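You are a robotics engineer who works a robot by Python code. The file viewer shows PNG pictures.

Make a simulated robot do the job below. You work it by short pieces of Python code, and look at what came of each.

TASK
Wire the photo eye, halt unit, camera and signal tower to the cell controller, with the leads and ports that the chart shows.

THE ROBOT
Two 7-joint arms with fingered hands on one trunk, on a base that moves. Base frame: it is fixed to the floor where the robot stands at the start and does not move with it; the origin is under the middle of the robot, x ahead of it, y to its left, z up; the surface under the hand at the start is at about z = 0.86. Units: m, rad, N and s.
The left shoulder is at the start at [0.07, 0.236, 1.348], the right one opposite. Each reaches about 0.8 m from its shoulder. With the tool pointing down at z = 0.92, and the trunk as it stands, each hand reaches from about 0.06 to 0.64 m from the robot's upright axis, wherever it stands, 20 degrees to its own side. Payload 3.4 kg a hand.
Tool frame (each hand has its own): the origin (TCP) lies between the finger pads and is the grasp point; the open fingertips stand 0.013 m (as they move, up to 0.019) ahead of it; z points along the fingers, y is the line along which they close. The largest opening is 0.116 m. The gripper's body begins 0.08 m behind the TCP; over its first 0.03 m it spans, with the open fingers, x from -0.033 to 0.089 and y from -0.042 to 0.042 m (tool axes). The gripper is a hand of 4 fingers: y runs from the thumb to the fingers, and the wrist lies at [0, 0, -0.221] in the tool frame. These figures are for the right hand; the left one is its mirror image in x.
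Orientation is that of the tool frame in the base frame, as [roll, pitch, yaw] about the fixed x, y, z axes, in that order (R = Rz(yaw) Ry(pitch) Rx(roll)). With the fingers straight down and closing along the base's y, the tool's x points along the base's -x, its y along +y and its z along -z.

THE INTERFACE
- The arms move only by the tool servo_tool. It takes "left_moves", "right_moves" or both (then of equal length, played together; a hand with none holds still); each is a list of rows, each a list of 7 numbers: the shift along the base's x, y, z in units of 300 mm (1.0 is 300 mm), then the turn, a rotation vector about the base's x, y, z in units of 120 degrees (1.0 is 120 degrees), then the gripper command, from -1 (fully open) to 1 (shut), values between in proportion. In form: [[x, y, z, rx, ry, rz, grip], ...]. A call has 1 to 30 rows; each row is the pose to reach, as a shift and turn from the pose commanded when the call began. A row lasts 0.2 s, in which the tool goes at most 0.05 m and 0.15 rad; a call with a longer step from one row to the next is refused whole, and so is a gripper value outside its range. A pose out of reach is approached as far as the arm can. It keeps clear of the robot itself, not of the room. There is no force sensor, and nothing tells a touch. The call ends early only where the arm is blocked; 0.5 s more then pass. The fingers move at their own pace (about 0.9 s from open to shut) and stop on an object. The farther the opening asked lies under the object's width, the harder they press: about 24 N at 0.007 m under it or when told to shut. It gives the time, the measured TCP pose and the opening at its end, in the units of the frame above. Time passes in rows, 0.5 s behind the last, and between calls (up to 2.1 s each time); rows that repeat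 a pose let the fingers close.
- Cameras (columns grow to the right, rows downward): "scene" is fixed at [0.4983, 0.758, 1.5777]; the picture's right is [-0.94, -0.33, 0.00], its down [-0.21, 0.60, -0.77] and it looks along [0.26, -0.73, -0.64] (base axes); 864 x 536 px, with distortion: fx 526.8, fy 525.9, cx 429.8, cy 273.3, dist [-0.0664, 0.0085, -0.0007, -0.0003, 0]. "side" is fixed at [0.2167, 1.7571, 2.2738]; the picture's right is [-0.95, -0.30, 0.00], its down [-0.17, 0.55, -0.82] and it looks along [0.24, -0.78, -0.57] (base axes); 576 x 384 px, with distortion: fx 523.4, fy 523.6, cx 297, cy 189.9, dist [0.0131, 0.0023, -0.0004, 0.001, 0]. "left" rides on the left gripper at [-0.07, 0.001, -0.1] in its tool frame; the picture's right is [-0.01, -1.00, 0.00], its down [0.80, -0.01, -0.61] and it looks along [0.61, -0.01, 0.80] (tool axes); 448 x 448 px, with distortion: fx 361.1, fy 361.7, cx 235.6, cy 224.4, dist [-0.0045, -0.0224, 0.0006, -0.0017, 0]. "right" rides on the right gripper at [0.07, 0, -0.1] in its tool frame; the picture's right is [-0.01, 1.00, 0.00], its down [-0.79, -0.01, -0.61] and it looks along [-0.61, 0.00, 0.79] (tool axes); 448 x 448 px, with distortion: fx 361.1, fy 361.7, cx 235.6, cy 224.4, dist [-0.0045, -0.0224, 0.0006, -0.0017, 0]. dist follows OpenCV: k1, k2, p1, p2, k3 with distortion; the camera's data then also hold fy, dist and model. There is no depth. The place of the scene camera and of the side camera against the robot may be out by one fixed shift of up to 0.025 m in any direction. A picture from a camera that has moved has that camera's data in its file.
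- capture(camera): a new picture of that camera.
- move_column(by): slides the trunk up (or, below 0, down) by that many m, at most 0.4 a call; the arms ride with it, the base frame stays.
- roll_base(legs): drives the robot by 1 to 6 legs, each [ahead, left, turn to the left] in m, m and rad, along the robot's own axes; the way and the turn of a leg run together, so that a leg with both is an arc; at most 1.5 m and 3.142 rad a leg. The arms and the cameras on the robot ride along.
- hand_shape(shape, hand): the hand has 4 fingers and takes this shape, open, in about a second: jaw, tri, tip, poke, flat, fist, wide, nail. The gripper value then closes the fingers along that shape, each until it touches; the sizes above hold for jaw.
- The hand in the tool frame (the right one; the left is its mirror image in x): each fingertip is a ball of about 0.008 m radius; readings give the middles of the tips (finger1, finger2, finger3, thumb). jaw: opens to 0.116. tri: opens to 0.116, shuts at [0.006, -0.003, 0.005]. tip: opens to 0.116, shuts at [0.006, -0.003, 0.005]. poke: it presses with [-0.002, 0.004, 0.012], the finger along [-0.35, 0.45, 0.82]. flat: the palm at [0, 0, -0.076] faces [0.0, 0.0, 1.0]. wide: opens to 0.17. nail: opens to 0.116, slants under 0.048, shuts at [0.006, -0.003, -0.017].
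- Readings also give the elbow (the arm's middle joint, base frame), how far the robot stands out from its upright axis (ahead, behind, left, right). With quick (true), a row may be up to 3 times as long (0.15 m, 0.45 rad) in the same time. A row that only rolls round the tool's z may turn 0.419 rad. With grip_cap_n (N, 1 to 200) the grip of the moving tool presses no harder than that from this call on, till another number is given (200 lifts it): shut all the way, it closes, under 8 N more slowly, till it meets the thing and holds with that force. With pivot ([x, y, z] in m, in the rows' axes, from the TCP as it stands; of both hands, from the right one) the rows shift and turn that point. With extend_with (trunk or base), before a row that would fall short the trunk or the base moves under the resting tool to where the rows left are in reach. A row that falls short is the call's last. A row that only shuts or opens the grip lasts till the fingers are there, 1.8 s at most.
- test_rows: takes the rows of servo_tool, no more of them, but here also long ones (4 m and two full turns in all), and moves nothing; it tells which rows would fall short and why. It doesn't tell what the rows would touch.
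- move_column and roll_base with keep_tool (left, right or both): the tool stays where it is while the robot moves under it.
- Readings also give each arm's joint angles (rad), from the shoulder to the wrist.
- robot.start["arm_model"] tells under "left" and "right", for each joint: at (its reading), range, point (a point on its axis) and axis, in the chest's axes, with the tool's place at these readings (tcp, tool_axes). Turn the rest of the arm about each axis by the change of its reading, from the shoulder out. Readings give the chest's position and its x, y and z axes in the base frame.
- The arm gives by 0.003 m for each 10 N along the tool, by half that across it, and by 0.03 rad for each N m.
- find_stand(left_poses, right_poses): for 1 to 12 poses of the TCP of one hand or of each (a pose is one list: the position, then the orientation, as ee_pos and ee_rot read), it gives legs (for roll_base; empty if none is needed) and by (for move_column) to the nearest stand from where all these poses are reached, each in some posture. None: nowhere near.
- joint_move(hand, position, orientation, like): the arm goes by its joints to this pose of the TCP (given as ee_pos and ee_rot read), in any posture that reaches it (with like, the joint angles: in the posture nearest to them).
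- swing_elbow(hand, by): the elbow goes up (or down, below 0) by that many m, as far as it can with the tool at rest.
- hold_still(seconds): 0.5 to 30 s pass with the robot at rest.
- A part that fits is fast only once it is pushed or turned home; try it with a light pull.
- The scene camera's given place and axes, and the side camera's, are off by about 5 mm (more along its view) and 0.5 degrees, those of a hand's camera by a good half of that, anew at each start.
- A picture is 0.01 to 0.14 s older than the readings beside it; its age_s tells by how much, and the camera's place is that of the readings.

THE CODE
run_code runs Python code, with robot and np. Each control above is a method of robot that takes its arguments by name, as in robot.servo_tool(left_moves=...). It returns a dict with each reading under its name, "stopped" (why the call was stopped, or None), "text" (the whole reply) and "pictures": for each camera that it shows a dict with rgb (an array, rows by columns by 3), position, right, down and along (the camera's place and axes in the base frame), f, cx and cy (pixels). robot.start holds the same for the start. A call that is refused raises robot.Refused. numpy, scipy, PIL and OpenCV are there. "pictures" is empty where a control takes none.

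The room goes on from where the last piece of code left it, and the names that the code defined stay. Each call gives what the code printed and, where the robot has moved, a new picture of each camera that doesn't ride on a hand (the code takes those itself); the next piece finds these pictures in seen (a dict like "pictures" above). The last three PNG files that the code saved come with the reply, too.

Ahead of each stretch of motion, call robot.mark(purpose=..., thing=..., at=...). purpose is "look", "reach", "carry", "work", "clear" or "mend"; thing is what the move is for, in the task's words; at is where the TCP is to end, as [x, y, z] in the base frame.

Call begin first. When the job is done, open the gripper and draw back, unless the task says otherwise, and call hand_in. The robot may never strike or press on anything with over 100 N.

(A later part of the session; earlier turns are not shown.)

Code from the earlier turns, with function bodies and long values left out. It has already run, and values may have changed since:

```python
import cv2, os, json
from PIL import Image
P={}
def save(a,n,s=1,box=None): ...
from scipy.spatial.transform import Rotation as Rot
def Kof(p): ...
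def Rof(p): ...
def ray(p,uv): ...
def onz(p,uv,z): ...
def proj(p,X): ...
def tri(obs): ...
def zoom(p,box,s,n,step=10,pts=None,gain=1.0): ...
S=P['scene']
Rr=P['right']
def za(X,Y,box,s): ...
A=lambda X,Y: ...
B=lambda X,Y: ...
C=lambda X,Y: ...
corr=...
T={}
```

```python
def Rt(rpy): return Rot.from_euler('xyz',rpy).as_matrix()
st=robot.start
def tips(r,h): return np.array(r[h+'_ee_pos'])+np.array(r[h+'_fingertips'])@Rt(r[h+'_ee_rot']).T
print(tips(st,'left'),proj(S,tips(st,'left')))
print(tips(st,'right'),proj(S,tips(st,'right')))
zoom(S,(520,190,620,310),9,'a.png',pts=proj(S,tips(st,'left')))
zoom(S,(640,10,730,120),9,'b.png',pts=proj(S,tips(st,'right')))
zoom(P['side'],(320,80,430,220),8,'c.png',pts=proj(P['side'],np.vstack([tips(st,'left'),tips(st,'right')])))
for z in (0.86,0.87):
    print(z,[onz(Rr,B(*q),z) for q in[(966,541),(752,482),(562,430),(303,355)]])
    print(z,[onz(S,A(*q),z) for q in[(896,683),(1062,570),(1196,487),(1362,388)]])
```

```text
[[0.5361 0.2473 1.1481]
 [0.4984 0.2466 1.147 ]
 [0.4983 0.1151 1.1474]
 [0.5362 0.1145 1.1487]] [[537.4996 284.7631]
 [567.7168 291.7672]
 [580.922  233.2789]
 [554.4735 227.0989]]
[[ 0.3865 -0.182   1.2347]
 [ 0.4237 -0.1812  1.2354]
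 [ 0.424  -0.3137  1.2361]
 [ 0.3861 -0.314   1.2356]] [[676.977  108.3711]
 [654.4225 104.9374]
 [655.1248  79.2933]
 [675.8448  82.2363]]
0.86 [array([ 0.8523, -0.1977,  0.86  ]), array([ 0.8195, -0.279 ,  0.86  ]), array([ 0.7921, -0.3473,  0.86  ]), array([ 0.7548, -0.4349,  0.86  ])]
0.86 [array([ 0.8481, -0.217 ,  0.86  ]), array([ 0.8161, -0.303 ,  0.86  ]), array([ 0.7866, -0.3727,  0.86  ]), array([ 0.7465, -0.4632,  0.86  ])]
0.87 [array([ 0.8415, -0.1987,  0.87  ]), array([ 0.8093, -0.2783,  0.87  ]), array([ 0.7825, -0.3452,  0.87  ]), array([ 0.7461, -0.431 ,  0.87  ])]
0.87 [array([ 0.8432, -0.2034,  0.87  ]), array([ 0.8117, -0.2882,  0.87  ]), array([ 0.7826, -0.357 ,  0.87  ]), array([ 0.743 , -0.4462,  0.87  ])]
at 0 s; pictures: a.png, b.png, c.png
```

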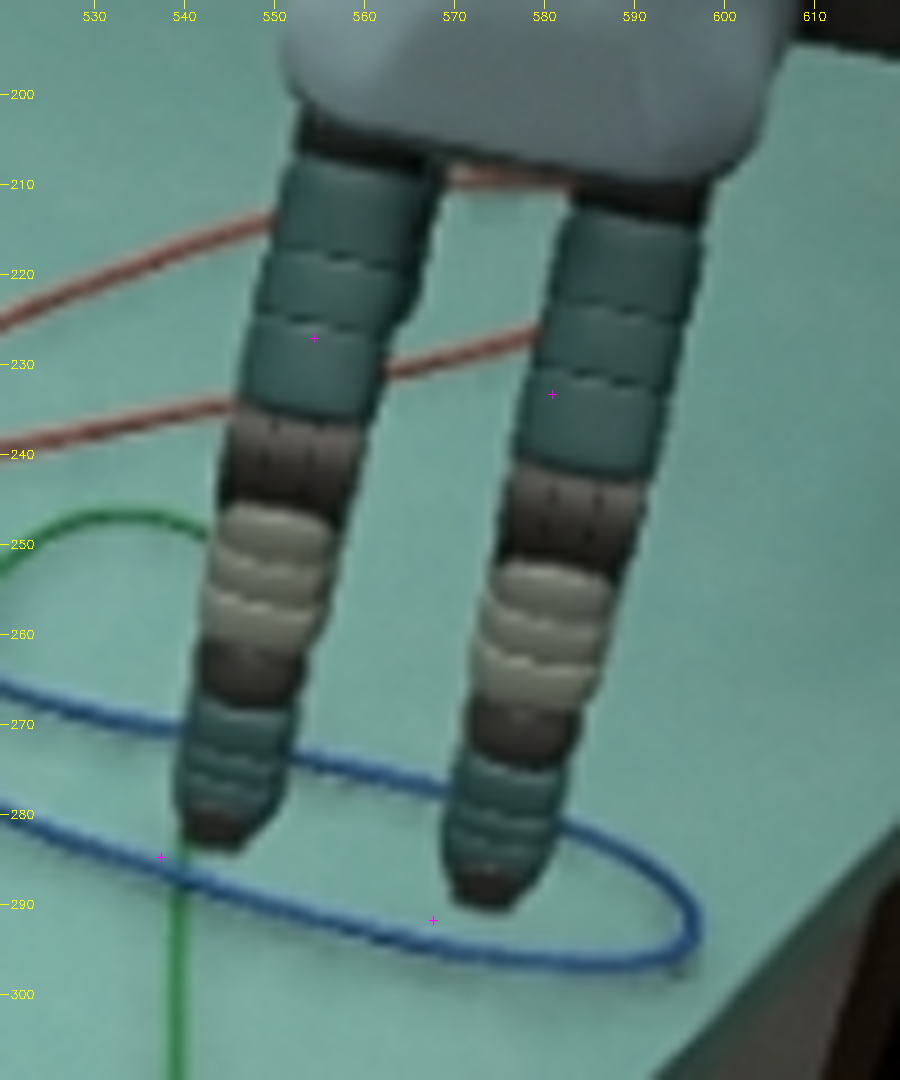

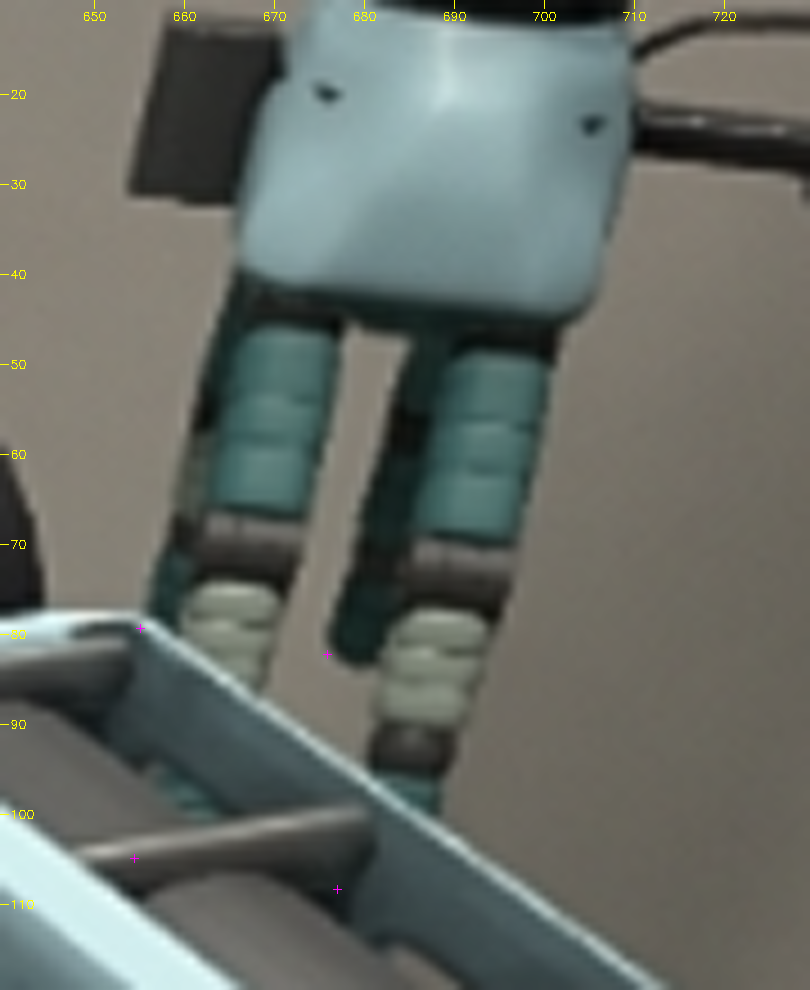

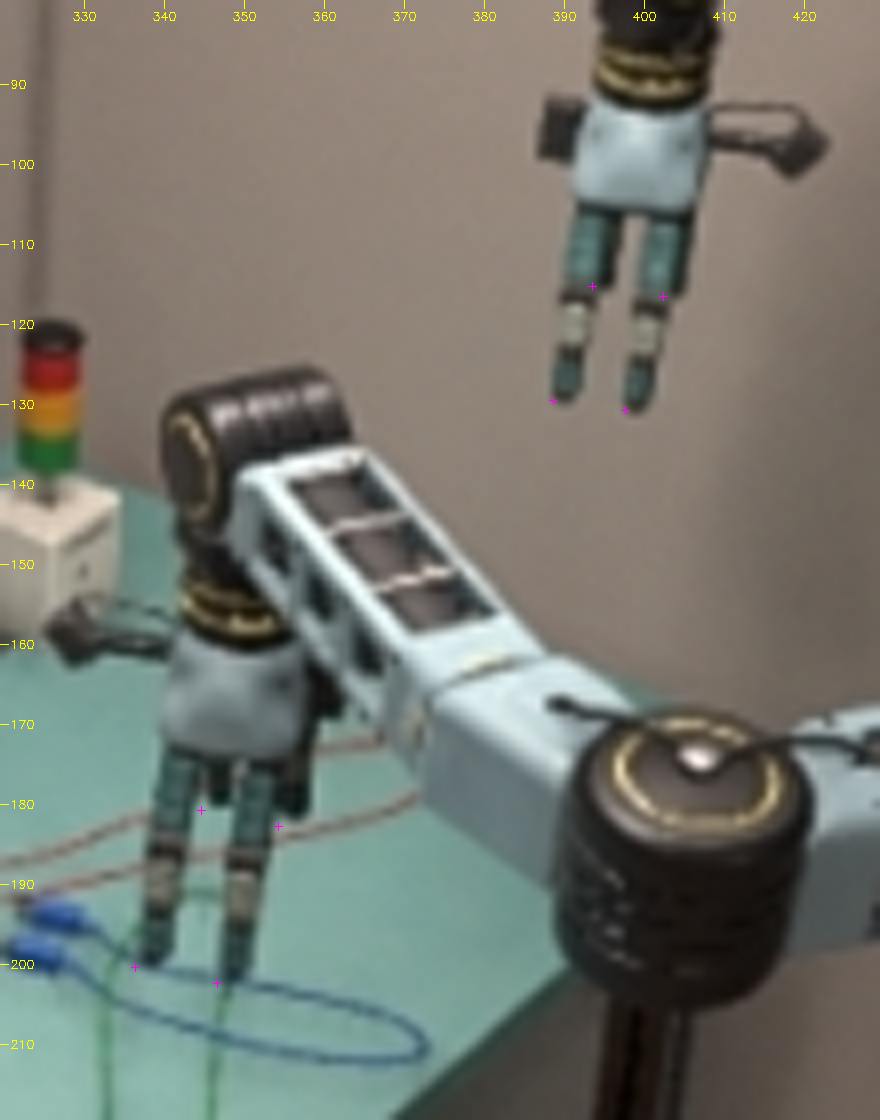

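```python
from scipy.optimize import least_squares
def adj(p,x):
    q=dict(p); R=Rot.from_rotvec(x[3:6]).as_matrix()
    q['position']=np.array(p['position'])+x[:3]
    for k in('right','down','along'): q[k]=R@np.array(p[k])
    return q
tl=tips(st,'left');tr=tips(st,'right')
known=[(tl[0],(545,278)),(tl[1],(574.7,284.5)),(tr[3],(680,78.8))]
names=list(corr)
def res(x):
    s=adj(S,x[:6]);r=adj(Rr,x[6:12]);zt=x[12];o=[]
    o+=list(x[:3]/0.015)+list(x[3:6]/0.006)+list(x[6:9]/0.002)+list(x[9:12]/0.004)+[(zt-0.86)/0.01]
    for X,uv in known:o+=list((proj(s,X)-uv)/1.0)
    Xs=x[13:].reshape(-1,3)
    for k,X in zip(names,Xs):
        o+=list((proj(s,X)-corr[k][0])/.4)+list((proj(r,X)-corr[k][1])/.4)
        if k in('cbfr','cambl','cambr','twbl'):o.append((X[2]-zt)/0.002)
        if k in('red1','red2','blue1','blue2'):o.append((X[2]-zt-0.008)/0.002)
    zs=Xs[:8,2];o+=list((zs-zs.mean())/0.0005)
    return np.array(o)
x0=np.r_[np.zeros(12),0.86,np.array([T[k] for k in names]).ravel()]
sol=least_squares(res,x0);x=sol.x
print(x[:13],sol.cost)
for k,X in zip(names,x[13:].reshape(-1,3)): T[k]=X;print(k,X)
sc_off=x[:6].copy(); S1=adj(S,sc_off); R1=adj(Rr,x[6:12]); zt=x[12]
d=T['IN1']-T['TOWER'];print('heading',np.degrees(np.arctan2(d[0],d[1])));d=T['IN1']-T['NET'];print(np.degrees(np.arctan2(d[0],d[1])))
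HD=-np.arctan2(d[0],d[1]);U=np.array([np.cos(HD),np.sin(HD),0]);V=np.array([-np.sin(HD),np.cos(HD),0]);Z=np.array([0,0,1.])
uv=lambda X:np.array([X@U,X@V,X[2]])
zp=T['IN3'][2]
T['HALT']=onz(S1,C(460,923),zp);T['EYE']=onz(S1,C(1103,531),zp)
for k in T:print(k,uv(T[k]))
print('table',[uv(onz(S1,q,zt)) for q in[(82,360),(680,217),(376,535),(205,535),(540,368)]])
Ya=lambda X,Y:za(X,Y,(255,390),8);Ga=lambda X,Y:za(X,Y,(420,220),7)
for n,a,b in[('y1',Ya(1145,218),Ya(1362,148)),('y2',Ya(1215,378),Ya(1438,302)),('g1',Ga(418,848),Ga(345,955)),('g2',Ga(566,903),Ga(494,1015))]:
    a=uv(onz(S1,a,zt+.008));b=uv(onz(S1,b,zt+.008));print(n,a,b,np.linalg.norm(b-a),np.degrees(np.arctan2(*(b-a)[1::-1])))
# top view
def topview(p,z,n,ur=(0.25,1.05),vr=(-0.35,0.95),s=1200):
    us=np.arange(ur[1],ur[0],-1/s);vs=np.arange(vr[1],vr[0],-1/s)
    vv,uu=np.meshgrid(vs,us);X=uu[...,None]*U+vv[...,None]*V+z*Z
    q=proj(p,X.reshape(-1,3)).reshape(len(us),len(vs),2).astype(np.float32)
    a=cv2.remap(p['rgb'],q[...,0],q[...,1],cv2.INTER_CUBIC)
    for u_ in np.arange(np.ceil(ur[0]*20)/20,ur[1],0.05):
        y=int((ur[1]-u_)*s);cv2.line(a,(0,y),(10,y),(255,255,0));cv2.putText(a,'%.2f'%u_,(12,y+4),0,.4,(255,255,0))
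    for v_ in np.arange(np.ceil(vr[0]*20)/20,vr[1],0.05):
        x_=int((vr[1]-v_)*s);cv2.line(a,(x_,0),(x_,10),(255,255,0));cv2.putText(a,'%.2f'%v_,(x_-14,22),0,.4,(255,255,0))
    Image.fromarray(a).save(n)
topview(S1,zt+.005,'a.png');topview(R1,zt+.005,'b.png')
```

```text
[ 0.0073  0.0067 -0.0099 -0.0023  0.0031  0.001  -0.0008 -0.0004  0.002  -0.0008  0.0002 -0.0026  0.8632] 12.584584142613034
IN1 [0.9417 0.0282 0.9062]
IN2 [ 0.9248 -0.0126  0.906 ]
IN3 [ 0.9086 -0.053   0.906 ]
OUT1 [ 0.8919 -0.0938  0.9061]
OUT2 [ 0.8753 -0.1343  0.906 ]
NET [ 0.8586 -0.1751  0.9061]
CAM [ 0.8015 -0.3137  0.9058]
TOWER [ 0.7363 -0.4703  0.906 ]
ctfr [ 0.8496 -0.1994  0.9589]
ctbr [ 0.9114 -0.2259  0.9603]
cbfr [ 0.8505 -0.1995  0.8618]
cambl [ 0.8173 -0.2809  0.863 ]
cambr [ 0.7886 -0.3488  0.8639]
camtl [ 0.8184 -0.281   0.9383]
camtr [ 0.7886 -0.3468  0.9415]
twbl [ 0.7494 -0.4352  0.8657]
twtl [ 0.7531 -0.4376  0.9398]
red1 [ 0.8046 -0.167   0.8717]
red2 [ 0.7804 -0.1365  0.8711]
blue1 [ 0.6724 -0.1458  0.8705]
blue2 [ 0.674  -0.1061  0.8702]
heading 22.384420968111172
22.215371591232742
IN1 [0.8611 0.3821 0.9062]
IN2 [0.861 0.338 0.906]
IN3 [0.8612 0.2945 0.906 ]
OUT1 [0.8611 0.2504 0.9061]
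OUT2 [0.8611 0.2066 0.906 ]
NET [0.8611 0.1625 0.9061]
CAM [0.8606 0.0126 0.9058]
TOWER [ 0.8595 -0.157   0.906 ]
ctfr [0.8619 0.1366 0.9589]
ctbr [0.9292 0.1354 0.9603]
cbfr [0.8628 0.1369 0.8618]
cambl [0.8629 0.049  0.863 ]
cambr [ 0.8619 -0.0248  0.8639]
camtl [0.8639 0.0493 0.9383]
camtr [ 0.8612 -0.0229  0.9415]
twbl [ 0.8583 -0.1196  0.8657]
twtl [ 0.8627 -0.1204  0.9398]
red1 [0.808  0.1496 0.8717]
red2 [0.7741 0.1687 0.8711]
blue1 [0.6776 0.1192 0.8705]
blue2 [0.6641 0.1566 0.8702]
HALT [0.8629 0.6991 0.906 ]
EYE [0.8623 0.5302 0.906 ]
table [array([1.042 , 0.8605, 0.8632]), array([ 0.429 , -0.3098,  0.8632]), array([0.4333, 0.7167, 0.8632]), array([0.6007, 0.8716, 0.8632]), array([0.4292, 0.3277, 0.8632])]
y1 [0.5388 0.5671 0.8712] [0.5183 0.5264 0.8712] 0.04550615493689164 -116.73025137861976
y2 [0.5037 0.5841 0.8712] [0.4834 0.5432 0.8712] 0.045592419749649546 -116.40577845277156
g1 [0.5432 0.3529 0.8712] [0.5346 0.3939 0.8712] 0.041913267914931204 101.94350239307724
g2 [0.5036 0.3429 0.8712] [0.4951 0.3848 0.8712] 0.04270063023651333 101.5410222019771
at 0 s; pictures: a.png, b.png
```

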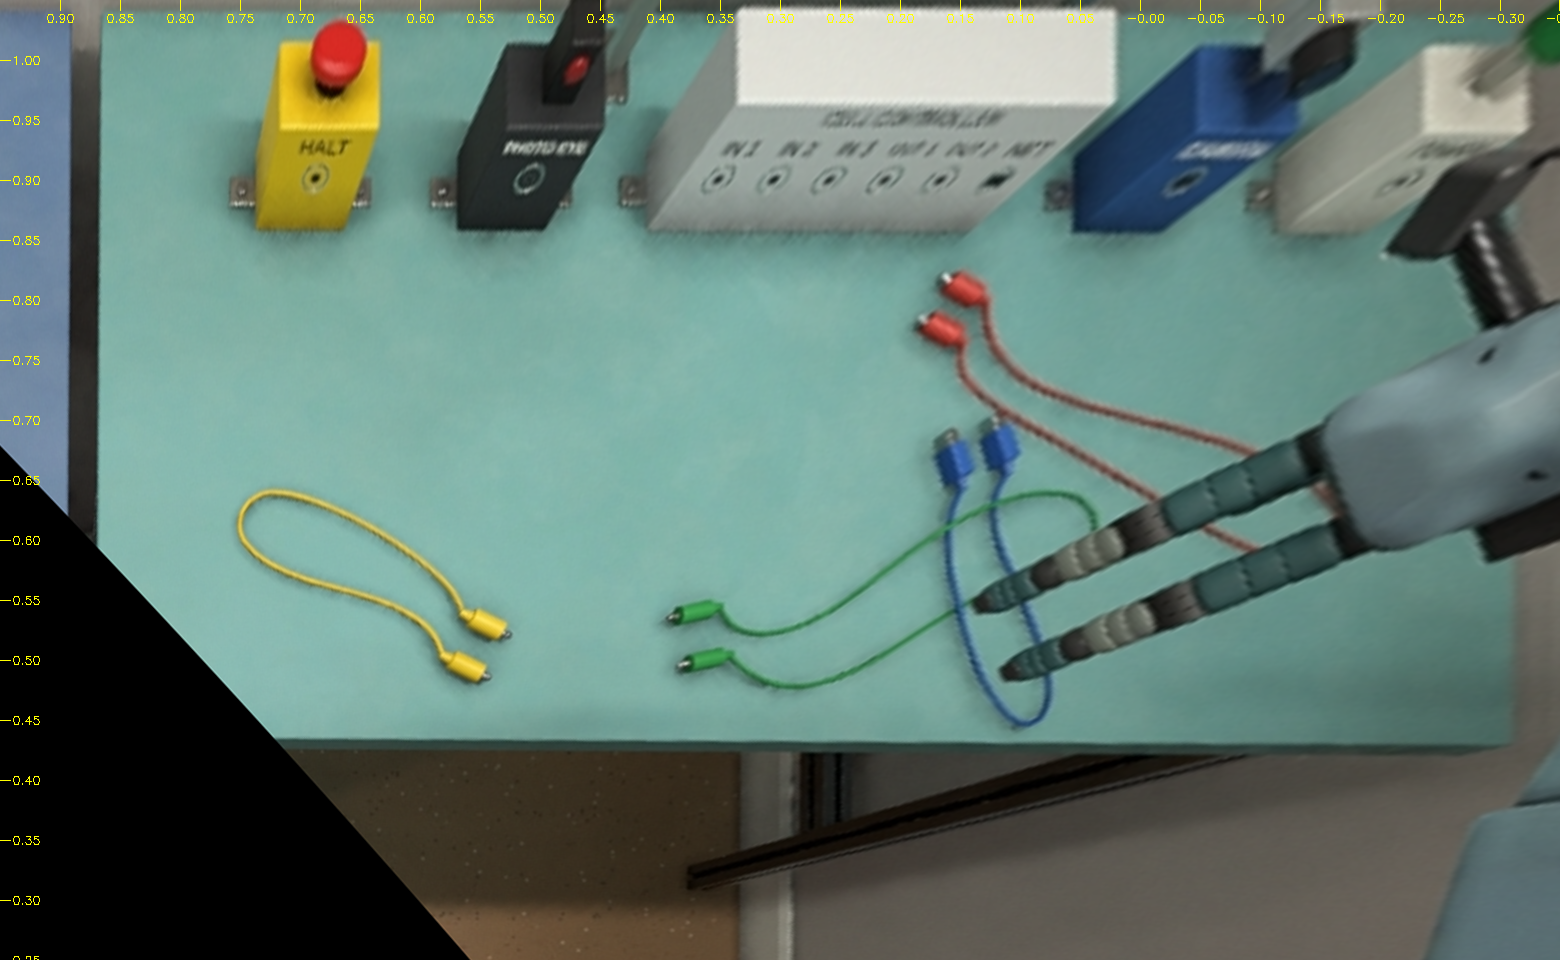

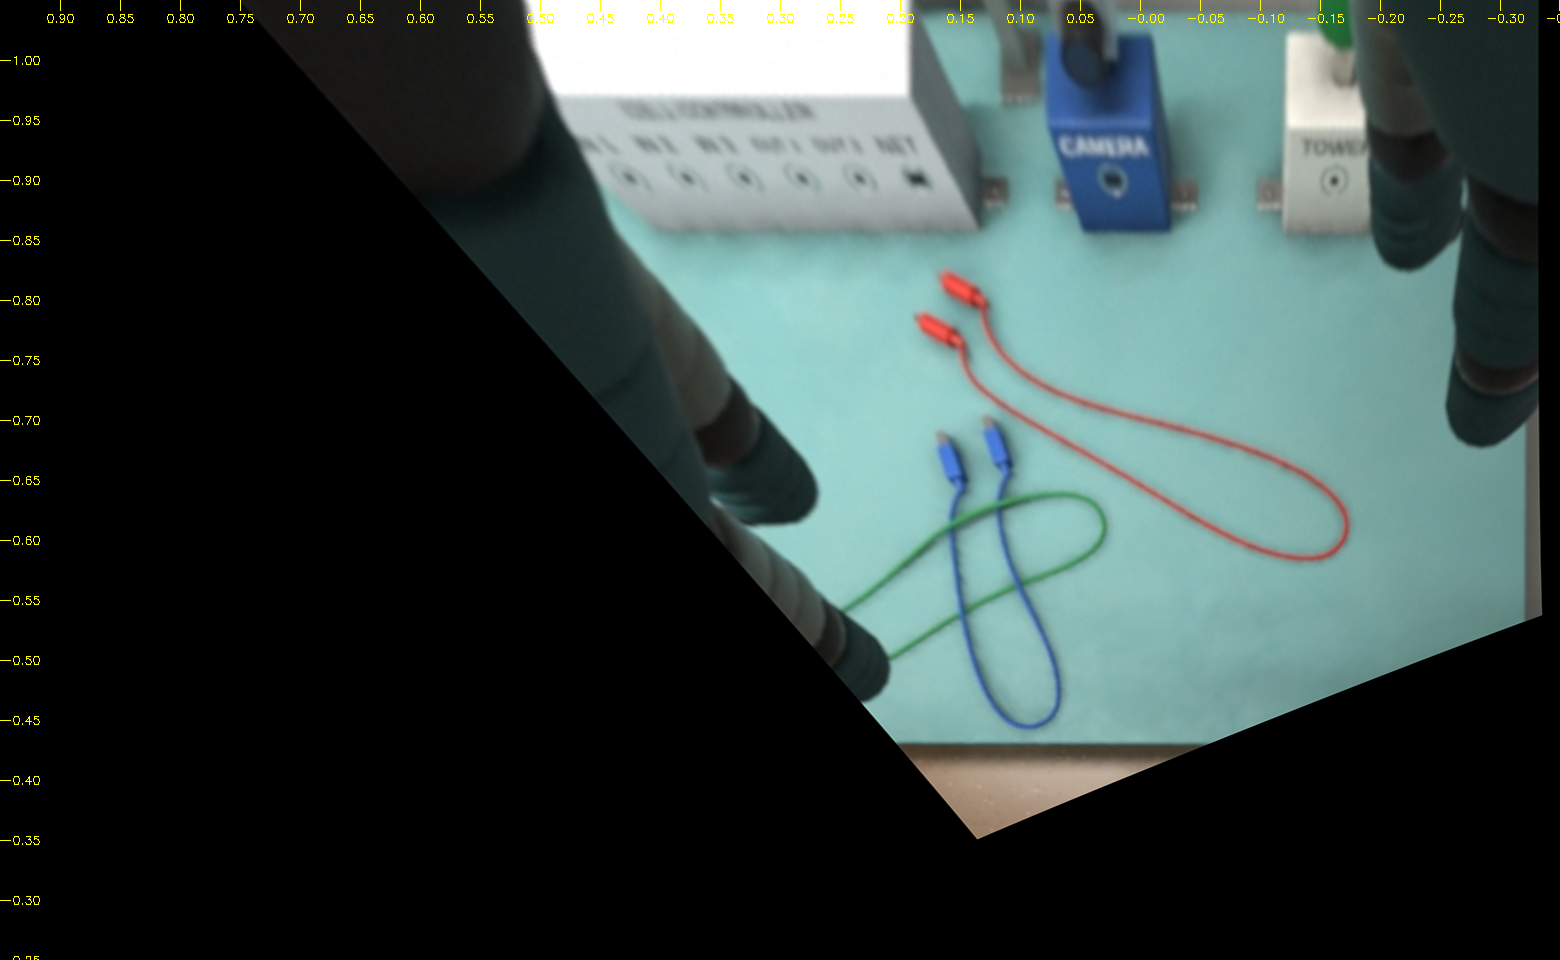

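```python
AM=robot.start['arm_model']
def fk(h,q,full=False):
    m=AM[h];R=np.eye(3);t=np.zeros(3);pts=[]
    for i in range(7):
        p=np.array(m['point'][i]);pts.append(R@p+t)
        Ri=Rot.from_rotvec(np.array(m['axis'][i])*(q[i]-m['at'][i])).as_matrix()
        t=t+R@(p-Ri@p);R=R@Ri
    o=(R@np.array(m['tcp'])+t,R@np.array(m['tool_axes']).T)
    return o+(pts,) if full else o
def Rtool(h,psi,tilt=0):
    # camera behind the plug, psi = heading of plug
    f=np.array([np.cos(psi),np.sin(psi),0]);z=np.array([0,0,-1.])
    z2=np.cos(tilt)*z+np.sin(tilt)*f;f2=np.cos(tilt)*f-np.sin(tilt)*z
    x=f2 if h=='left' else -f2
    return np.column_stack([x,np.cross(z2,x),z2])
def ik(h,p,R,q0,w=0.02):
    rg=np.array(AM[h]['range'])
    def f(q):
        a,b=fk(h,q);return np.r_[(a-p)*10,Rot.from_matrix(b@R.T).as_rotvec(),w*(q-q0)]
    s=least_squares(f,np.clip(q0,rg[:,0]+.06,rg[:,1]-.06),bounds=(rg[:,0]+.05,rg[:,1]-.05))
    a,b,pts=fk(h,s.x,True);return s.x,np.linalg.norm(a-p),np.linalg.norm(Rot.from_matrix(b@R.T).as_rotvec()),pts[3]
def chk(h,stand,zc,seq,q):
    for n,u_,v_,z_,ps in seq:
        f=np.array([np.cos(np.radians(ps)),np.sin(np.radians(ps)),0])
        p=np.array([u_-stand[0],v_-stand[1],z_-zc])-0.019*f
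        q,e,er,el=ik(h,p,Rtool(h,np.radians(ps)),q);print(h,n,q.round(2),round(e,4),round(er,3),(el+[0,0,zc]).round(2))
seqL=[('y1',.529,.547,.876,-116),('m',.7,.53,.93,-60),('EYE',.845,.53,.911,0),('m',.7,.53,.93,-60),('y2',.494,.564,.876,-116),('m',.7,.45,.93,-60),('IN1',.845,.382,.911,0),('r2',.774,.169,.876,60),('HALT',.845,.7,.911,0)]
q0=np.array(AM['left']['at'])
chk('left',(.30,.26),1.348,seqL,q0);print()
qf=q0.copy();qf[4]+=np.pi;qf[5]*=-1;qf[6]=-2.4
chk('left',(.30,.26),1.348,seqL,qf);print()
seqR=[('r1',.808,.15,.876,60),('IN3',.845,.2945,.911,0),('b1',.678,.119,.876,19),('CAM',.845,.013,.911,0),('NET',.845,.1625,.911,0),('g1',.539,.373,.876,102),('m',.7,.1,.95,50),('TOWER',.845,-.157,.911,0),('m',.7,.1,.95,50),('g2',.499,.364,.876,102),('OUT2',.845,.2066,.911,0)]
chk('right',(.30,.26),1.348,seqR,np.array(AM['right']['at']))
```

```text
left y1 [ 0.86  1.41 -1.85  2.21 -2.37  0.93  0.65] 0.0 0.002 [0.12 0.5  1.3 ]
left m [ 1.04  1.15 -1.59  1.9  -1.96  1.18  1.36] 0.0 0.0 [0.19 0.47 1.28]
left EYE [ 1.06  0.7  -1.46  1.2  -1.86  1.23  2.1 ] 0.0 0.001 [0.27 0.39 1.24]
left m [ 1.04  1.15 -1.59  1.9  -1.96  1.18  1.36] 0.0 0.0 [0.19 0.47 1.28]
left y2 [ 0.79  1.51 -1.87  2.27 -2.47  0.86  0.66] 0.0 0.001 [0.09 0.51 1.31]
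left m [ 1.    0.94 -1.54  1.91 -2.04  1.28  1.56] 0.0 0.001 [0.22 0.44 1.25]
left IN1 [ 1.03  0.36 -1.4   1.11 -2.01  1.33  2.34] 0.0 0.001 [0.3  0.31 1.22]
left r2 [ 0.64 -0.35 -0.56  0.7  -2.81  1.32  2.95] 0.008 0.357 [0.24 0.13 1.16]
left HALT [ 0.66  0.59 -0.36  0.87 -2.46  1.48  1.44] 0.0 0.001 [0.23 0.38 1.18]

left y1 [ 0.96  1.4  -1.95  2.21  0.77 -0.92 -2.48] 0.0 0.001 [0.12 0.5  1.3 ]
left m [ 1.12  1.14 -1.69  1.9   1.2  -1.15 -1.77] 0.0 0.0 [0.19 0.47 1.29]
left EYE [ 1.12  0.7  -1.55  1.2   1.34 -1.2  -1.03] 0.0 0.001 [0.27 0.39 1.25]
left m [ 1.12  1.14 -1.68  1.9   1.2  -1.15 -1.77] 0.0 0.0 [0.19 0.47 1.28]
left y2 [ 0.87  1.51 -1.96  2.27  0.67 -0.86 -2.47] 0.0 0.001 [0.09 0.51 1.31]
left m [ 1.06  0.94 -1.62  1.91  1.12 -1.25 -1.57] 0.0 0.001 [0.23 0.44 1.26]
left IN1 [ 1.07  0.36 -1.47  1.11  1.18 -1.3  -0.79] 0.0 0.001 [0.3  0.31 1.22]
left r2 [ 0.99 -0.35 -1.56  0.52  1.1  -1.18  0.43] 0.0021 0.042 [0.27 0.12 1.21]
left HALT [ 1.03  0.83 -1.36  0.88  1.42 -1.19 -1.54] 0.0 0.001 [0.24 0.42 1.25]

right r1 [ 0.81  0.37 -1.18  1.18 -2.25  1.37  1.27] 0.0001 0.002 [ 0.27 -0.31  1.17]
right IN3 [ 1.01 -0.27 -1.12  0.46 -2.34  1.33  2.27] 0.0001 0.002 [ 0.29 -0.14  1.22]
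right b1 [ 0.61  0.72 -1.27  1.84 -2.34  1.4   2.31] 0.0 0.001 [ 0.2  -0.4   1.17]
right CAM [ 0.84  0.6  -1.08  1.21 -2.12  1.4   2.08] 0.0 0.001 [ 0.26 -0.37  1.2 ]
right NET [ 0.91  0.25 -1.16  1.07 -2.23  1.44  2.3 ] 0.0 0.0 [ 0.29 -0.28  1.19]
right g1 [ 0.84 -0.02 -1.78  1.56 -2.31  1.42  1.51] 0.0 0.0 [ 0.27 -0.2   1.16]
right m [ 0.96  0.87 -1.45  1.95 -2.06  1.4   1.8 ] 0.0 0.0 [ 0.23 -0.43  1.24]
right TOWER [ 0.97  0.83 -1.25  0.96 -1.82  1.23  1.68] 0.0 0.001 [ 0.24 -0.42  1.24]
right m [ 0.93  0.87 -1.42  1.95 -2.07  1.41  1.79] 0.0 0.0 [ 0.23 -0.43  1.23]
right g2 [ 0.79  0.01 -1.82  1.67 -2.37  1.46  1.61] 0.0 0.0 [ 0.26 -0.21  1.15]
right OUT2 [ 0.98  0.14 -1.28  0.95 -2.15  1.39  2.36] 0.0 0.0 [ 0.3  -0.25  1.2 ]
at 0 s; pictures: none, as the robot has not moved
```

```python
for q in[(262,226),(228,75),(407,24),(409,153)]:
    d=ray(S1,q);o=S1['position'];print(uv(o+d*(0.975-o@U)/(d@U)))
print('board br in right', uv(tri([(S1,(409,153)),(R1,(201.5,372))])[0]))
print('leg',uv(onz(S1,(586,419),0)))
def chk2(h,stand,zc,seq,q):
    a=np.radians(stand[2]);c,s=np.cos(a),np.sin(a)
    s2=[(n,c*(u_-stand[0])+s*(v_-stand[1]),-s*(u_-stand[0])+c*(v_-stand[1]),z_,ps-stand[2]) for n,u_,v_,z_,ps in seq]
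    chk(h,(0,0),zc,s2,q);print()
chk2('left',(.35,.26,22),1.348,seqL[:7],q0)
seqR2=[('r2',.774,.169,.876,60),('HALT',.845,.7,.911,0)]+seqR
chk2('right',(.35,.42,38),1.348,seqR2,np.array([0.81,0.37,-1.18,1.18,-2.25,1.37,1.27]))
```

```text
[0.975  0.4894 0.9923]
[0.975  0.4878 1.2838]
[0.975  0.0743 1.2821]
[0.975  0.0769 0.9912]
board br in right [0.9879 0.064  0.9829]
leg [ 0.4851 -0.282   0.    ]
left y1 [ 0.83  1.06 -1.69  2.11 -2.33  1.15  0.41] 0.0 0.001 [0.18 0.46 1.24]
left m [ 0.94  0.67 -1.42  1.73 -2.09  1.41  1.2 ] 0.0 0.0 [0.26 0.38 1.22]
left EYE [ 1.02  0.14 -1.29  0.87 -2.11  1.36  1.9 ] 0.0 0.001 [0.3  0.25 1.21]
left m [ 0.98  0.68 -1.47  1.73 -2.07  1.38  1.21] 0.0 0.0 [0.26 0.39 1.22]
left y2 [ 0.86  1.18 -1.79  2.18 -2.38  1.08  0.41] 0.0 0.001 [0.16 0.48 1.26]
left m [ 0.94  0.49 -1.48  1.73 -2.15  1.46  1.38] 0.0 0.001 [0.27 0.34 1.2 ]
left IN1 [ 1.   -0.2  -1.36  0.72 -2.18  1.36  2.11] 0.0001 0.001 [0.29 0.15 1.21]

right r2 [ 0.55  1.8  -1.73  2.03 -2.1   0.47  1.73] 0.0 0.001 [ 0.04 -0.51  1.38]
right HALT [ 1.09  0.13 -1.44  0.83 -1.97  1.3   2.95] 0.0001 0.002 [ 0.31 -0.24  1.23]
right r1 [ 0.69  1.79 -1.8   1.91 -1.85  0.49  1.45] 0.0001 0.002 [ 0.04 -0.51  1.37]
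right IN3 [ 0.87  1.55 -1.62  2.03 -1.98  0.92  2.86] 0.0 0.001 [ 0.09 -0.51  1.32]
right b1 [ 0.85  1.95 -2.3   2.18 -2.72  0.39  2.82] 0.0 0.002 [-0.01 -0.5   1.39]
right CAM [ 1.4   2.08 -2.23  1.63 -1.51  0.77  1.73] 0.0 0.002 [-0.05 -0.49  1.35]
right NET [ 1.44  1.92 -2.22  1.96 -1.87  0.85  2.38] 0.0 0.001 [-0.01 -0.5   1.34]
right g1 [ 1.11  0.74 -2.5   2.4  -2.81  1.2   2.58] 0.0001 0.006 [ 0.25 -0.41  1.23]
right m [ 0.21  2.17 -1.73  2.28 -2.56  0.15  2.27] 0.0001 0.003 [ 0.03 -0.48  1.48]
right TOWER [-1.1   1.74 -0.97  1.12 -2.04 -0.64  2.95] 0.0058 0.212 [ 0.1  -0.51  1.34]
right m [-1.1   2.39 -0.98  2.28 -1.18 -0.66  1.4 ] 0.0001 0.003 [ 0.24 -0.44  1.42]
right g2 [-0.17  0.98 -1.38  2.4  -0.01 -1.41 -1.22] 0.0001 0.002 [ 0.04 -0.45  1.17]
right OUT2 [ 0.3   1.77 -1.23  2.01  1.3  -0.66 -0.49] 0.0 0.001 [ 0.07 -0.51  1.38]
at 0 s; pictures: none, as the robot has not moved
```

```python
import time,itertools
qL=np.array([1.05,0.7,-1.55,1.3,1.2,-1.2,-1.0]);qR=np.array([0.9,0.6,-1.25,1.3,-2.1,1.35,2.0])
TL=[('y2',.494,.564,.876,-116),('EYE',.845,.53,.911,0),('IN1',.845,.382,.911,0),('r2',.774,.169,.876,60),('r1',.808,.15,.876,60),('HALT',.845,.7,.911,0),('IN3',.845,.2945,.911,0),('g2',.499,.364,.876,102),('OUT2',.845,.2066,.911,0)]
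TR=[('r1',.808,.15,.876,60),('IN3',.845,.2945,.911,0),('b2',.664,.157,.876,19),('CAM',.845,.013,.911,0),('NET',.845,.1625,.911,0),('g1',.539,.373,.876,102),('TOWER',.845,-.157,.911,0),('g2',.499,.364,.876,102),('OUT2',.845,.2066,.911,0)]
def ev(stand,zc):
    a=np.radians(stand[2]);c,s=np.cos(a),np.sin(a)
    print('STAND',stand,zc)
    for h,TT,qq in(('left',TL,qL),('right',TR,qR)):
        o=''
        for n,u_,v_,z_,ps in TT:
            ps=np.radians(ps)-a
            p=np.array([c*(u_-stand[0])+s*(v_-stand[1]),-s*(u_-stand[0])+c*(v_-stand[1]),z_-zc])-0.019*np.array([np.cos(ps),np.sin(ps),0])
            q,e,er,el=ik(h,p,Rtool(h,ps),qq)
            o+=' %s(q2 %.2f q4 %.2f q7 %.1f%s)'%(n,q[1],q[3],q[6],' X' if e>.001 or er>.01 else '')
        print(h,o)
for stand in[(.34,.22,0),(.36,.20,0),(.36,.24,-10),(.34,.18,5),(.34,.24,0)]:
    ev(stand,1.30)
```

```text
STAND (0.34, 0.22, 0) 1.3
left  y2(q2 1.83 q4 2.43 q7 -2.6) EYE(q2 0.97 q4 1.52 q7 -1.0) IN1(q2 0.64 q4 1.52 q7 -0.7) r2(q2 -0.02 q4 1.18 q7 0.7) r1(q2 -0.17 q4 0.88 q7 0.5) HALT(q2 1.11 q4 1.17 q7 -1.5) IN3(q2 0.39 q4 1.39 q7 -0.6) g2(q2 0.85 q4 2.45 q7 1.6) OUT2(q2 0.10 q4 1.15 q7 -0.5)
right  r1(q2 0.45 q4 1.48 q7 1.5) IN3(q2 -0.17 q4 0.87 q7 2.6) b2(q2 0.58 q4 2.02 q7 2.6) CAM(q2 0.72 q4 1.55 q7 2.3) NET(q2 0.31 q4 1.36 q7 2.5) g1(q2 -0.17 q4 1.60 q7 1.6) TOWER(q2 1.02 q4 1.43 q7 1.9) g2(q2 -0.16 q4 1.70 q7 1.7) OUT2(q2 0.16 q4 1.24 q7 2.6)
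STAND (0.36, 0.2, 0) 1.3
left  y2(q2 1.90 q4 2.41 q7 -2.6) EYE(q2 1.06 q4 1.60 q7 -1.0) IN1(q2 0.74 q4 1.64 q7 -0.7) r2(q2 0.08 q4 1.36 q7 0.7) r1(q2 -0.04 q4 1.11 q7 0.6) HALT(q2 1.18 q4 1.21 q7 -1.5) IN3(q2 0.49 q4 1.53 q7 -0.5) g2(q2 0.89 q4 2.46 q7 1.6 X) OUT2(q2 0.21 q4 1.33 q7 -0.4)
right  r1(q2 0.42 q4 1.53 q7 1.6) IN3(q2 -0.20 q4 0.90 q7 2.6) b2(q2 0.52 q4 2.04 q7 2.7) CAM(q2 0.72 q4 1.64 q7 2.4) NET(q2 0.28 q4 1.41 q7 2.6) g1(q2 -0.25 q4 1.54 q7 1.7) TOWER(q2 1.07 q4 1.57 q7 2.0) g2(q2 -0.25 q4 1.63 q7 1.8) OUT2(q2 0.14 q4 1.29 q7 2.6)
STAND (0.36, 0.24, -10) 1.3
left  y2(q2 1.94 q4 2.46 q7 -2.2 X) EYE(q2 1.29 q4 1.81 q7 -0.8) IN1(q2 0.92 q4 1.80 q7 -0.5) r2(q2 0.18 q4 1.42 q7 0.8) r1(q2 0.08 q4 1.20 q7 0.8) HALT(q2 1.49 q4 1.49 q7 -1.4) IN3(q2 0.65 q4 1.67 q7 -0.4) g2(q2 0.79 q4 2.46 q7 1.7 X) OUT2(q2 0.35 q4 1.44 q7 -0.3)
right  r1(q2 0.28 q4 1.39 q7 1.5) IN3(q2 -0.35 q4 0.75 q7 2.5) b2(q2 0.48 q4 1.98 q7 2.5) CAM(q2 0.53 q4 1.44 q7 2.2) NET(q2 0.14 q4 1.26 q7 2.4) g1(q2 -0.24 q4 1.61 q7 1.6) TOWER(q2 0.79 q4 1.29 q7 1.8) g2(q2 -0.22 q4 1.72 q7 1.7) OUT2(q2 -0.00 q4 1.14 q7 2.5)
STAND (0.34, 0.18, 5) 1.3
left  y2(q2 1.81 q4 2.32 q7 -2.9) EYE(q2 0.87 q4 1.37 q7 -1.1) IN1(q2 0.59 q4 1.43 q7 -0.8) r2(q2 0.00 q4 1.21 q7 0.6) r1(q2 -0.15 q4 0.92 q7 0.5) HALT(q2 0.91 q4 0.87 q7 -1.7) IN3(q2 0.36 q4 1.34 q7 -0.7) g2(q2 0.97 q4 2.46 q7 1.5) OUT2(q2 0.09 q4 1.13 q7 -0.6)
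right  r1(q2 0.46 q4 1.50 q7 1.6) IN3(q2 -0.18 q4 0.81 q7 2.6) b2(q2 0.53 q4 2.01 q7 2.7) CAM(q2 0.76 q4 1.63 q7 2.4) NET(q2 0.32 q4 1.38 q7 2.6) g1(q2 -0.24 q4 1.47 q7 1.7) TOWER(q2 1.13 q4 1.59 q7 2.1) g2(q2 -0.24 q4 1.56 q7 1.8) OUT2(q2 0.17 q4 1.24 q7 2.6)
STAND (0.34, 0.24, 0) 1.3
left  y2(q2 1.79 q4 2.46 q7 -2.5) EYE(q2 0.93 q4 1.54 q7 -0.9) IN1(q2 0.59 q4 1.50 q7 -0.6) r2(q2 -0.10 q4 1.09 q7 0.7) r1(q2 -0.27 q4 0.74 q7 0.5) HALT(q2 1.11 q4 1.23 q7 -1.4) IN3(q2 0.33 q4 1.35 q7 -0.5) g2(q2 0.74 q4 2.42 q7 1.6) OUT2(q2 0.02 q4 1.07 q7 -0.5)
right  r1(q2 0.50 q4 1.51 q7 1.5) IN3(q2 -0.08 q4 0.97 q7 2.6) b2(q2 0.66 q4 2.06 q7 2.6) CAM(q2 0.76 q4 1.55 q7 2.3) NET(q2 0.37 q4 1.40 q7 2.5) g1(q2 -0.09 q4 1.69 q7 1.7) TOWER(q2 1.04 q4 1.39 q7 1.9) g2(q2 -0.09 q4 1.78 q7 1.8) OUT2(q2 0.23 q4 1.29 q7 2.5)
at 0 s; pictures: none, as the robot has not moved
```

```python
def W(u_,v_,z_): return u_*U+v_*V+z_*Z
def rpy(R): return Rot.from_matrix(R).as_euler('xyz')
def show(r):
    print('stopped:',r['stopped'],'t',r['clock'])
    for k in r:
        if k not in('stopped','text','pictures','clock','chest axes'):print(' ',k,r[k])
stand=(.33,.22)
ps=np.radians(-116.5);f=np.array([np.cos(ps),np.sin(ps),0])
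prel=np.array([.529-stand[0],.547-stand[1],1.02])-0.019*f
q,e,er,el=ik('left',prel-[0,0,1.3485],Rtool('left',ps),np.array([1.0,1.5,-1.9,2.3,0.8,-0.95,-2.5]));print(q,e,er,el)
robot.mark(purpose='reach',thing='yellow lead',at=list(W(.529,.547,1.02)))
try:
    r=robot.joint_move(hand='left',position=[float(a) for a in prel],orientation=[float(a) for a in rpy(Rtool('left',ps))],like=[float(a) for a in q]);show(r)
except robot.Refused as ex: print('refused',ex)
```

```text
[ 0.1858  1.998  -0.8775  2.4633  1.5084 -0.8966 -2.952 ] 0.008512245943414104 0.16130722705936343 [0.0669 0.4943 0.0953]
refused it found no way there; nothing moved
at 0 s; pictures: scene, side
```

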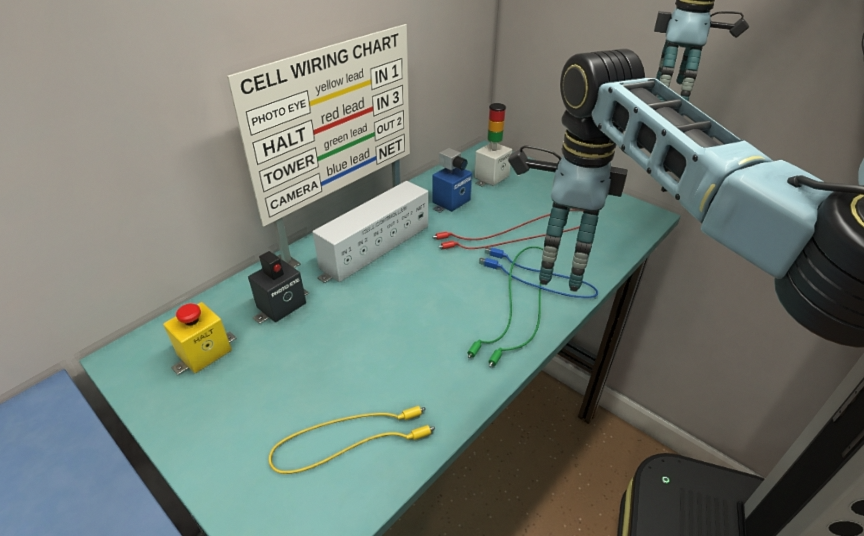

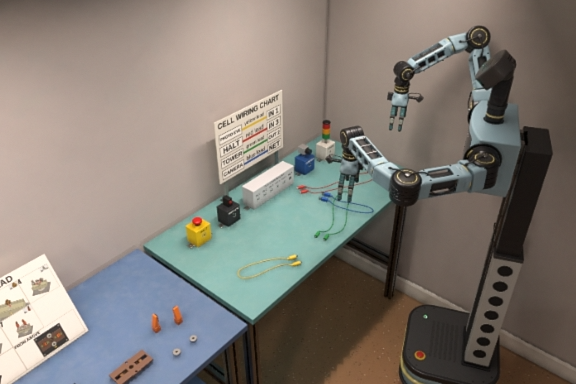

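```python
for psd,pr in[(-116.5,(.25,.43,.99)),(-105,(.26,.42,.99)),(-100,(.27,.42,1.0))]:
    ps=np.radians(psd)
    q,e,er,el=ik('left',np.array(pr)-[0,0,1.3485],Rtool('left',ps),np.array([1.0,1.5,-1.7,2.2,0.9,-0.95,-2.4]));print(q,e,er,el)
    qa=np.array(AM['left']['at'])
    for t in np.linspace(0,1,6): print('   ',fk('left',qa+(q-qa)*t)[0]+[0,0,1.3485])
```

```text
[-0.3568  2.2875 -0.6764  2.2798  1.4935 -0.3425 -2.952 ] 0.0006509582791397123 0.029679394844792515 [0.1449 0.4542 0.1484]
    [0.5098 0.1811 1.1565]
    [0.4269 0.1333 1.1234]
    [0.4344 0.1649 1.1521]
    [0.4613 0.2702 1.1224]
    [0.407  0.3784 1.0402]
    [0.2498 0.4295 0.9897]
[ 1.0068  1.8778 -1.6178  2.257   1.3059 -1.0186 -2.952 ] 2.580810776081839e-05 0.0009600505510699704 [0.0188 0.5056 0.0286]
    [0.5098 0.1811 1.1565]
    [0.469  0.1006 1.1604]
    [0.5067 0.1068 1.2142]
    [0.5596 0.2284 1.1848]
    [0.4834 0.3743 1.0632]
    [0.26 0.42 0.99]
[ 1.0586  1.8668 -1.6127  2.2479  1.3351 -1.0692 -2.8771] 1.683936574268499e-05 0.000563940190770614 [0.02   0.5062 0.0248]
    [0.5098 0.1811 1.1565]
    [0.4726 0.0983 1.1664]
    [0.5145 0.1067 1.2264]
    [0.5698 0.2329 1.1993]
    [0.4933 0.3792 1.0758]
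    [0.27 0.42 1.  ]
at 0 s; pictures: none, as the robot has not moved
```

```python
def ikel(h,p,R,q0,elz):
    def f(q):
        a,b,pts=fk(h,q,True);return np.r_[(a-p)*10,Rot.from_matrix(b@R.T).as_rotvec(),(pts[3][2]-elz)*5]
    s=least_squares(f,q0);return s.x,s.cost,fk(h,s.x,True)[2][3]
def rel(stand,u_,v_,z_,ps,zc):
    a=np.radians(stand[2]);c,s=np.cos(a),np.sin(a);ps=np.radians(ps)-a
    return np.array([c*(u_-stand[0])+s*(v_-stand[1]),-s*(u_-stand[0])+c*(v_-stand[1]),z_-zc])-0.019*np.array([np.cos(ps),np.sin(ps),0]),ps
for stand in[(.33,.22,0),(.31,.25,0)]:
  for n,u_,v_,z_,ps in[('y1',.529,.547,.876,-116),('y1up',.54,.56,.95,-116),('y2',.494,.564,.876,-116),('y2up',.51,.57,.94,-116)]:
    p,ps=rel(stand,u_,v_,z_,ps,1.3485)
    for elz in(0,-.06,-.12,-.16):
        q,c,el=ikel('left',p,Rtool('left',ps),np.array([1.0,1.5,-1.9,2.3,0.8,-0.95,-2.5]),elz);print(stand,n,elz,q.round(2),round(c,5),el.round(2))
```

```text
(0.33, 0.22, 0) y1 0 [ 1.98  1.33 -3.14  2.23  0.69 -0.67 -2.34] 0.0 [0.14 0.5  0.  ]
(0.33, 0.22, 0) y1 -0.06 [-4.11  1.81  3.14  2.23  0.73 -0.96 -2.79] 0.0 [ 0.03  0.5  -0.06]
(0.33, 0.22, 0) y1 -0.12 [-0.92  0.93  0.11  2.23  0.66 -1.2  -3.11] 0.0 [-0.04  0.46 -0.12]
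(0.33, 0.22, 0) y1 -0.16 [-0.86  0.66  0.18  2.23  0.57 -1.35 -3.32] 0.0 [-0.08  0.41 -0.16]
(0.33, 0.22, 0) y1up 0 [ 1.26  1.82 -2.08  2.4   0.96 -1.   -2.85] 0.0 [0.02 0.51 0.  ]
(0.33, 0.22, 0) y1up -0.06 [ 1.9   2.05 -2.6   2.4   0.9  -1.23 -3.04] 0.0 [-0.03  0.49 -0.06]
(0.33, 0.22, 0) y1up -0.12 [-4.13  2.33  3.56  2.4   0.79 -1.45 -3.23] 0.0 [-0.07  0.44 -0.12]
(0.33, 0.22, 0) y1up -0.16 [-4.01  2.53  3.55  2.4   0.7  -1.59 -3.38] 0.0 [-0.08  0.4  -0.16]
(0.33, 0.22, 0) y2 0 [-0.32  1.67 -0.88  2.26  0.61 -0.68 -2.46] 0.0 [ 0.09  0.51 -0.  ]
(0.33, 0.22, 0) y2 -0.06 [-4.4   2.01  3.41  2.26  0.68 -0.97 -2.96] 0.0 [-0.03  0.49 -0.06]
(0.33, 0.22, 0) y2 -0.12 [-4.21  2.42  3.41  2.26  0.62 -1.2  -3.31] 0.0 [-0.1   0.42 -0.12]
(0.33, 0.22, 0) y2 -0.16 [-4.11  2.7   3.46  2.26  0.53 -1.35 -3.54] 0.0 [-0.12  0.36 -0.16]
(0.33, 0.22, 0) y2up 0 [ 1.34  1.94 -2.24  2.42  0.88 -0.97 -2.92] 0.0 [-0.01  0.5   0.  ]
(0.33, 0.22, 0) y2up -0.06 [ 1.82  2.19 -2.58  2.42  0.83 -1.2  -3.15] 0.0 [-0.07  0.47 -0.06]
(0.33, 0.22, 0) y2up -0.12 [-4.23  2.48  3.62  2.42  0.73 -1.42 -3.37] 0.0 [-0.11  0.41 -0.12]
(0.33, 0.22, 0) y2up -0.16 [-4.1   2.69  3.61  2.42  0.64 -1.56 -3.54] 0.0 [-0.12  0.37 -0.16]
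(0.31, 0.25, 0) y1 0 [ 1.8   1.14 -2.94  2.22  0.7  -0.67 -2.14] 0.0 [0.19 0.48 0.  ]
(0.31, 0.25, 0) y1 -0.06 [ 0.06  1.44 -1.04  2.22  0.74 -0.96 -2.59] 0.0 [ 0.08  0.5  -0.06]
(0.31, 0.25, 0) y1 -0.12 [-0.69  1.08 -0.16  2.22  0.66 -1.2  -2.9 ] 0.0 [ 0.    0.48 -0.12]
(0.31, 0.25, 0) y1 -0.16 [-0.73  0.81 -0.02  2.22  0.57 -1.35 -3.12] 0.0 [-0.04  0.43 -0.16]
(0.31, 0.25, 0) y1up 0 [ 0.61  1.66 -1.42  2.4   0.96 -1.   -2.66] 0.0 [ 0.07  0.51 -0.  ]
(0.31, 0.25, 0) y1up -0.06 [-1.05  1.26  0.34  2.4   0.9  -1.23 -2.86] 0.0 [ 0.02  0.5  -0.06]
(0.31, 0.25, 0) y1up -0.12 [-0.85  0.96  0.24  2.4   0.79 -1.45 -3.05] 0.0 [-0.03  0.46 -0.12]
(0.31, 0.25, 0) y1up -0.16 [-0.77  0.75  0.24  2.4   0.7  -1.59 -3.2 ] 0.0 [-0.05  0.43 -0.16]
(0.31, 0.25, 0) y2 0 [ 1.92  1.28 -3.13  2.27  0.58 -0.68 -2.19] 0.0 [0.15 0.5  0.  ]
(0.31, 0.25, 0) y2 -0.06 [-4.13  1.81  3.11  2.27  0.66 -0.97 -2.72] 0.0 [ 0.03  0.5  -0.06]
(0.31, 0.25, 0) y2 -0.12 [-0.96  0.9   0.1   2.27  0.6  -1.2  -3.08] 0.0 [-0.06  0.45 -0.12]
(0.31, 0.25, 0) y2 -0.16 [-0.91  0.6   0.17  2.27  0.51 -1.35 -3.33] 0.0 [-0.09  0.39 -0.16]
(0.31, 0.25, 0) y2up 0 [ 1.1   1.75 -2.    2.43  0.86 -0.97 -2.7 ] 0.0 [0.04 0.51 0.  ]
(0.31, 0.25, 0) y2up -0.06 [ 1.92  2.01 -2.7   2.43  0.82 -1.2  -2.94] 0.0 [-0.02  0.49 -0.06]
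(0.31, 0.25, 0) y2up -0.12 [-4.14  2.32  3.48  2.43  0.72 -1.42 -3.17] 0.0 [-0.07  0.44 -0.12]
(0.31, 0.25, 0) y2up -0.16 [-0.9   0.59  0.33  2.43  0.62 -1.56 -3.34] 0.0 [-0.09  0.4  -0.16]
at 0 s; pictures: none, as the robot has not moved
```

```python
stand=(.315,.255,0)
for zc in(1.41,):
  q=np.array([0.8,1.1,-1.8,2.1,0.7,-0.9,-2.2])
  for n,u_,v_,z_,ps in[('y1up',.545,.56,.98,-116),('y1',.529,.547,.876,-116),('m',.65,.54,.93,-70),('EYE',.845,.53,.911,0),('y2up',.51,.57,.95,-116),('y2',.494,.564,.876,-116),('IN1',.845,.382,.911,0)]:
    p,ps=rel(stand,u_,v_,z_,ps,zc)
    q1,e,er,el=ik('left',p,Rtool('left',ps),q);print(n,q1.round(2),round(e,4),round(er,3),el.round(2))
    if n=='y1up':qpre=q1
for zc in(1.30,1.25):
  for n,u_,v_,z_,ps in[('r2',.774,.169,.876,60),('r2up',.774,.169,.95,60),('HALT',.845,.7,.911,0)]:
    p,ps=rel(stand,u_,v_,z_,ps,zc)
    q1,e,er,el=ik('left',p,Rtool('left',ps),qL);print(zc,n,q1.round(2),round(e,4),round(er,3),el.round(2))
qa=np.array(AM['left']['at'])
for t in np.linspace(0,1,9): print('   ',fk('left',qa+(qpre-qa)*t)[0]+[0,0,1.41])
```

```text
y1up [ 0.86  1.57 -1.74  2.32  0.87 -0.97 -2.62] 0.0 0.0 [ 0.09  0.51 -0.02]
y1 [ 0.75  1.27 -1.9   2.02  0.64 -0.8  -2.4 ] 0.0 0.0 [ 0.13  0.49 -0.08]
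m [ 0.87  1.21 -1.67  1.94  1.   -0.99 -1.88] 0.0 0.0 [ 0.16  0.48 -0.08]
EYE [ 0.91  0.63 -1.38  1.07  1.19 -1.14 -1.1 ] 0.0 0.001 [ 0.26  0.37 -0.14]
y2up [ 0.77  1.57 -1.83  2.29  0.72 -0.86 -2.54] 0.0 0.0 [ 0.08  0.51 -0.02]
y2 [ 0.7   1.35 -1.93  2.06  0.53 -0.74 -2.35] 0.0 0.0 [ 0.11  0.5  -0.07]
IN1 [ 0.9   0.3  -1.36  0.99  1.04 -1.22 -0.86] 0.0 0.001 [ 0.28  0.29 -0.16]
1.3 r2 [ 1.03 -0.22 -1.47  0.84  1.03 -1.38  0.57] 0.0 0.001 [ 0.29  0.15 -0.13]
1.3 r2up [ 1.14 -0.15 -1.42  1.06  1.09 -1.54  0.65] 0.0 0.001 [ 0.31  0.17 -0.11]
1.3 HALT [ 1.11  1.   -1.41  1.12  1.45 -1.26 -1.45] 0.0 0.0 [ 0.22  0.45 -0.07]
1.25 r2 [ 1.1  -0.16 -1.43  1.    1.07 -1.5   0.63] 0.0 0.001 [ 0.3   0.16 -0.12]
1.25 r2up [ 1.23 -0.13 -1.38  1.14  1.17 -1.63  0.7 ] 0.0 0.001 [ 0.32  0.17 -0.08]
1.25 HALT [ 1.19  1.07 -1.39  1.23  1.45 -1.37 -1.42] 0.0 0.0 [ 0.21  0.46 -0.05]
    [0.5098 0.1811 1.218 ]
    [0.4712 0.1167 1.1901]
    [0.4478 0.0679 1.1972]
    [0.4541 0.0503 1.214 ]
    [0.4813 0.0712 1.2094]
    [0.4993 0.1263 1.1652]
    [0.4727 0.2003 1.0892]
    [0.3821 0.272  1.0138]
    [0.2383 0.3221 0.98  ]
at 0 s; pictures: none, as the robot has not moved
```

```python
robot.mark(purpose='reach',thing='yellow lead',at=[float(a) for a in W(.545,.56,.98)])
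r=robot.move_column(by=0.06);print(r['chest position'],r['robot x, y, heading'],r['left_ee_pos'])
p,ps=rel(stand,.545,.56,.98,-116,0)
try:
    r=robot.joint_move(hand='left',position=[float(a) for a in p],orientation=[float(a) for a in rpy(Rtool('left',ps))],like=[float(a) for a in qpre]);show(r)
except robot.Refused as ex: print('refused',ex)
```

```text
[0.0035, 0.0002, 1.4078] [0.002, 0.0013, -0.003] [0.5159, 0.1809, 1.2122]
stopped: None t 5.2
  left_ee_pos [0.2388, 0.3217, 0.9798]
  left_ee_rot [-3.139, 0.003, -2.026]
  left_gripper_width 0.116
  left_shape jaw
  left_fingertips [[-0.0192, 0.0664, 0.0041], [0.0185, 0.0657, 0.0053], [0.0186, -0.0658, 0.005], [-0.0193, -0.0664, 0.0036]]
  left_joint angles [0.853, 1.58, -1.749, 2.34, 0.853, -0.97, -2.604]
  left_elbow [0.0852, 0.5109, 1.389]
  right_ee_pos [0.4046, -0.2477, 1.2995]
  right_ee_rot [3.142, -0.001, 3.141]
  right_gripper_width 0.1156
  right_shape jaw
  right_fingertips [[0.0183, 0.0658, 0.0055], [-0.0189, 0.0666, 0.0048], [-0.0192, -0.0659, 0.0041], [0.0187, -0.0662, 0.0046]]
  right_joint angles [-0.232, 2.559, 0.3, 2.046, -0.695, 1.131, 2.117]
  right_elbow [0.1516, -0.3795, 1.6304]
  trunk travel left (down, up) [-0.915, 0.025]
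  robot x, y, heading [0.002, 0.0013, -0.003]
  stands out [0.454, 0.263, 0.575, 0.452]
  chest position [0.0017, 0.0012, 1.4088]
at 5 s; pictures: scene, side
```

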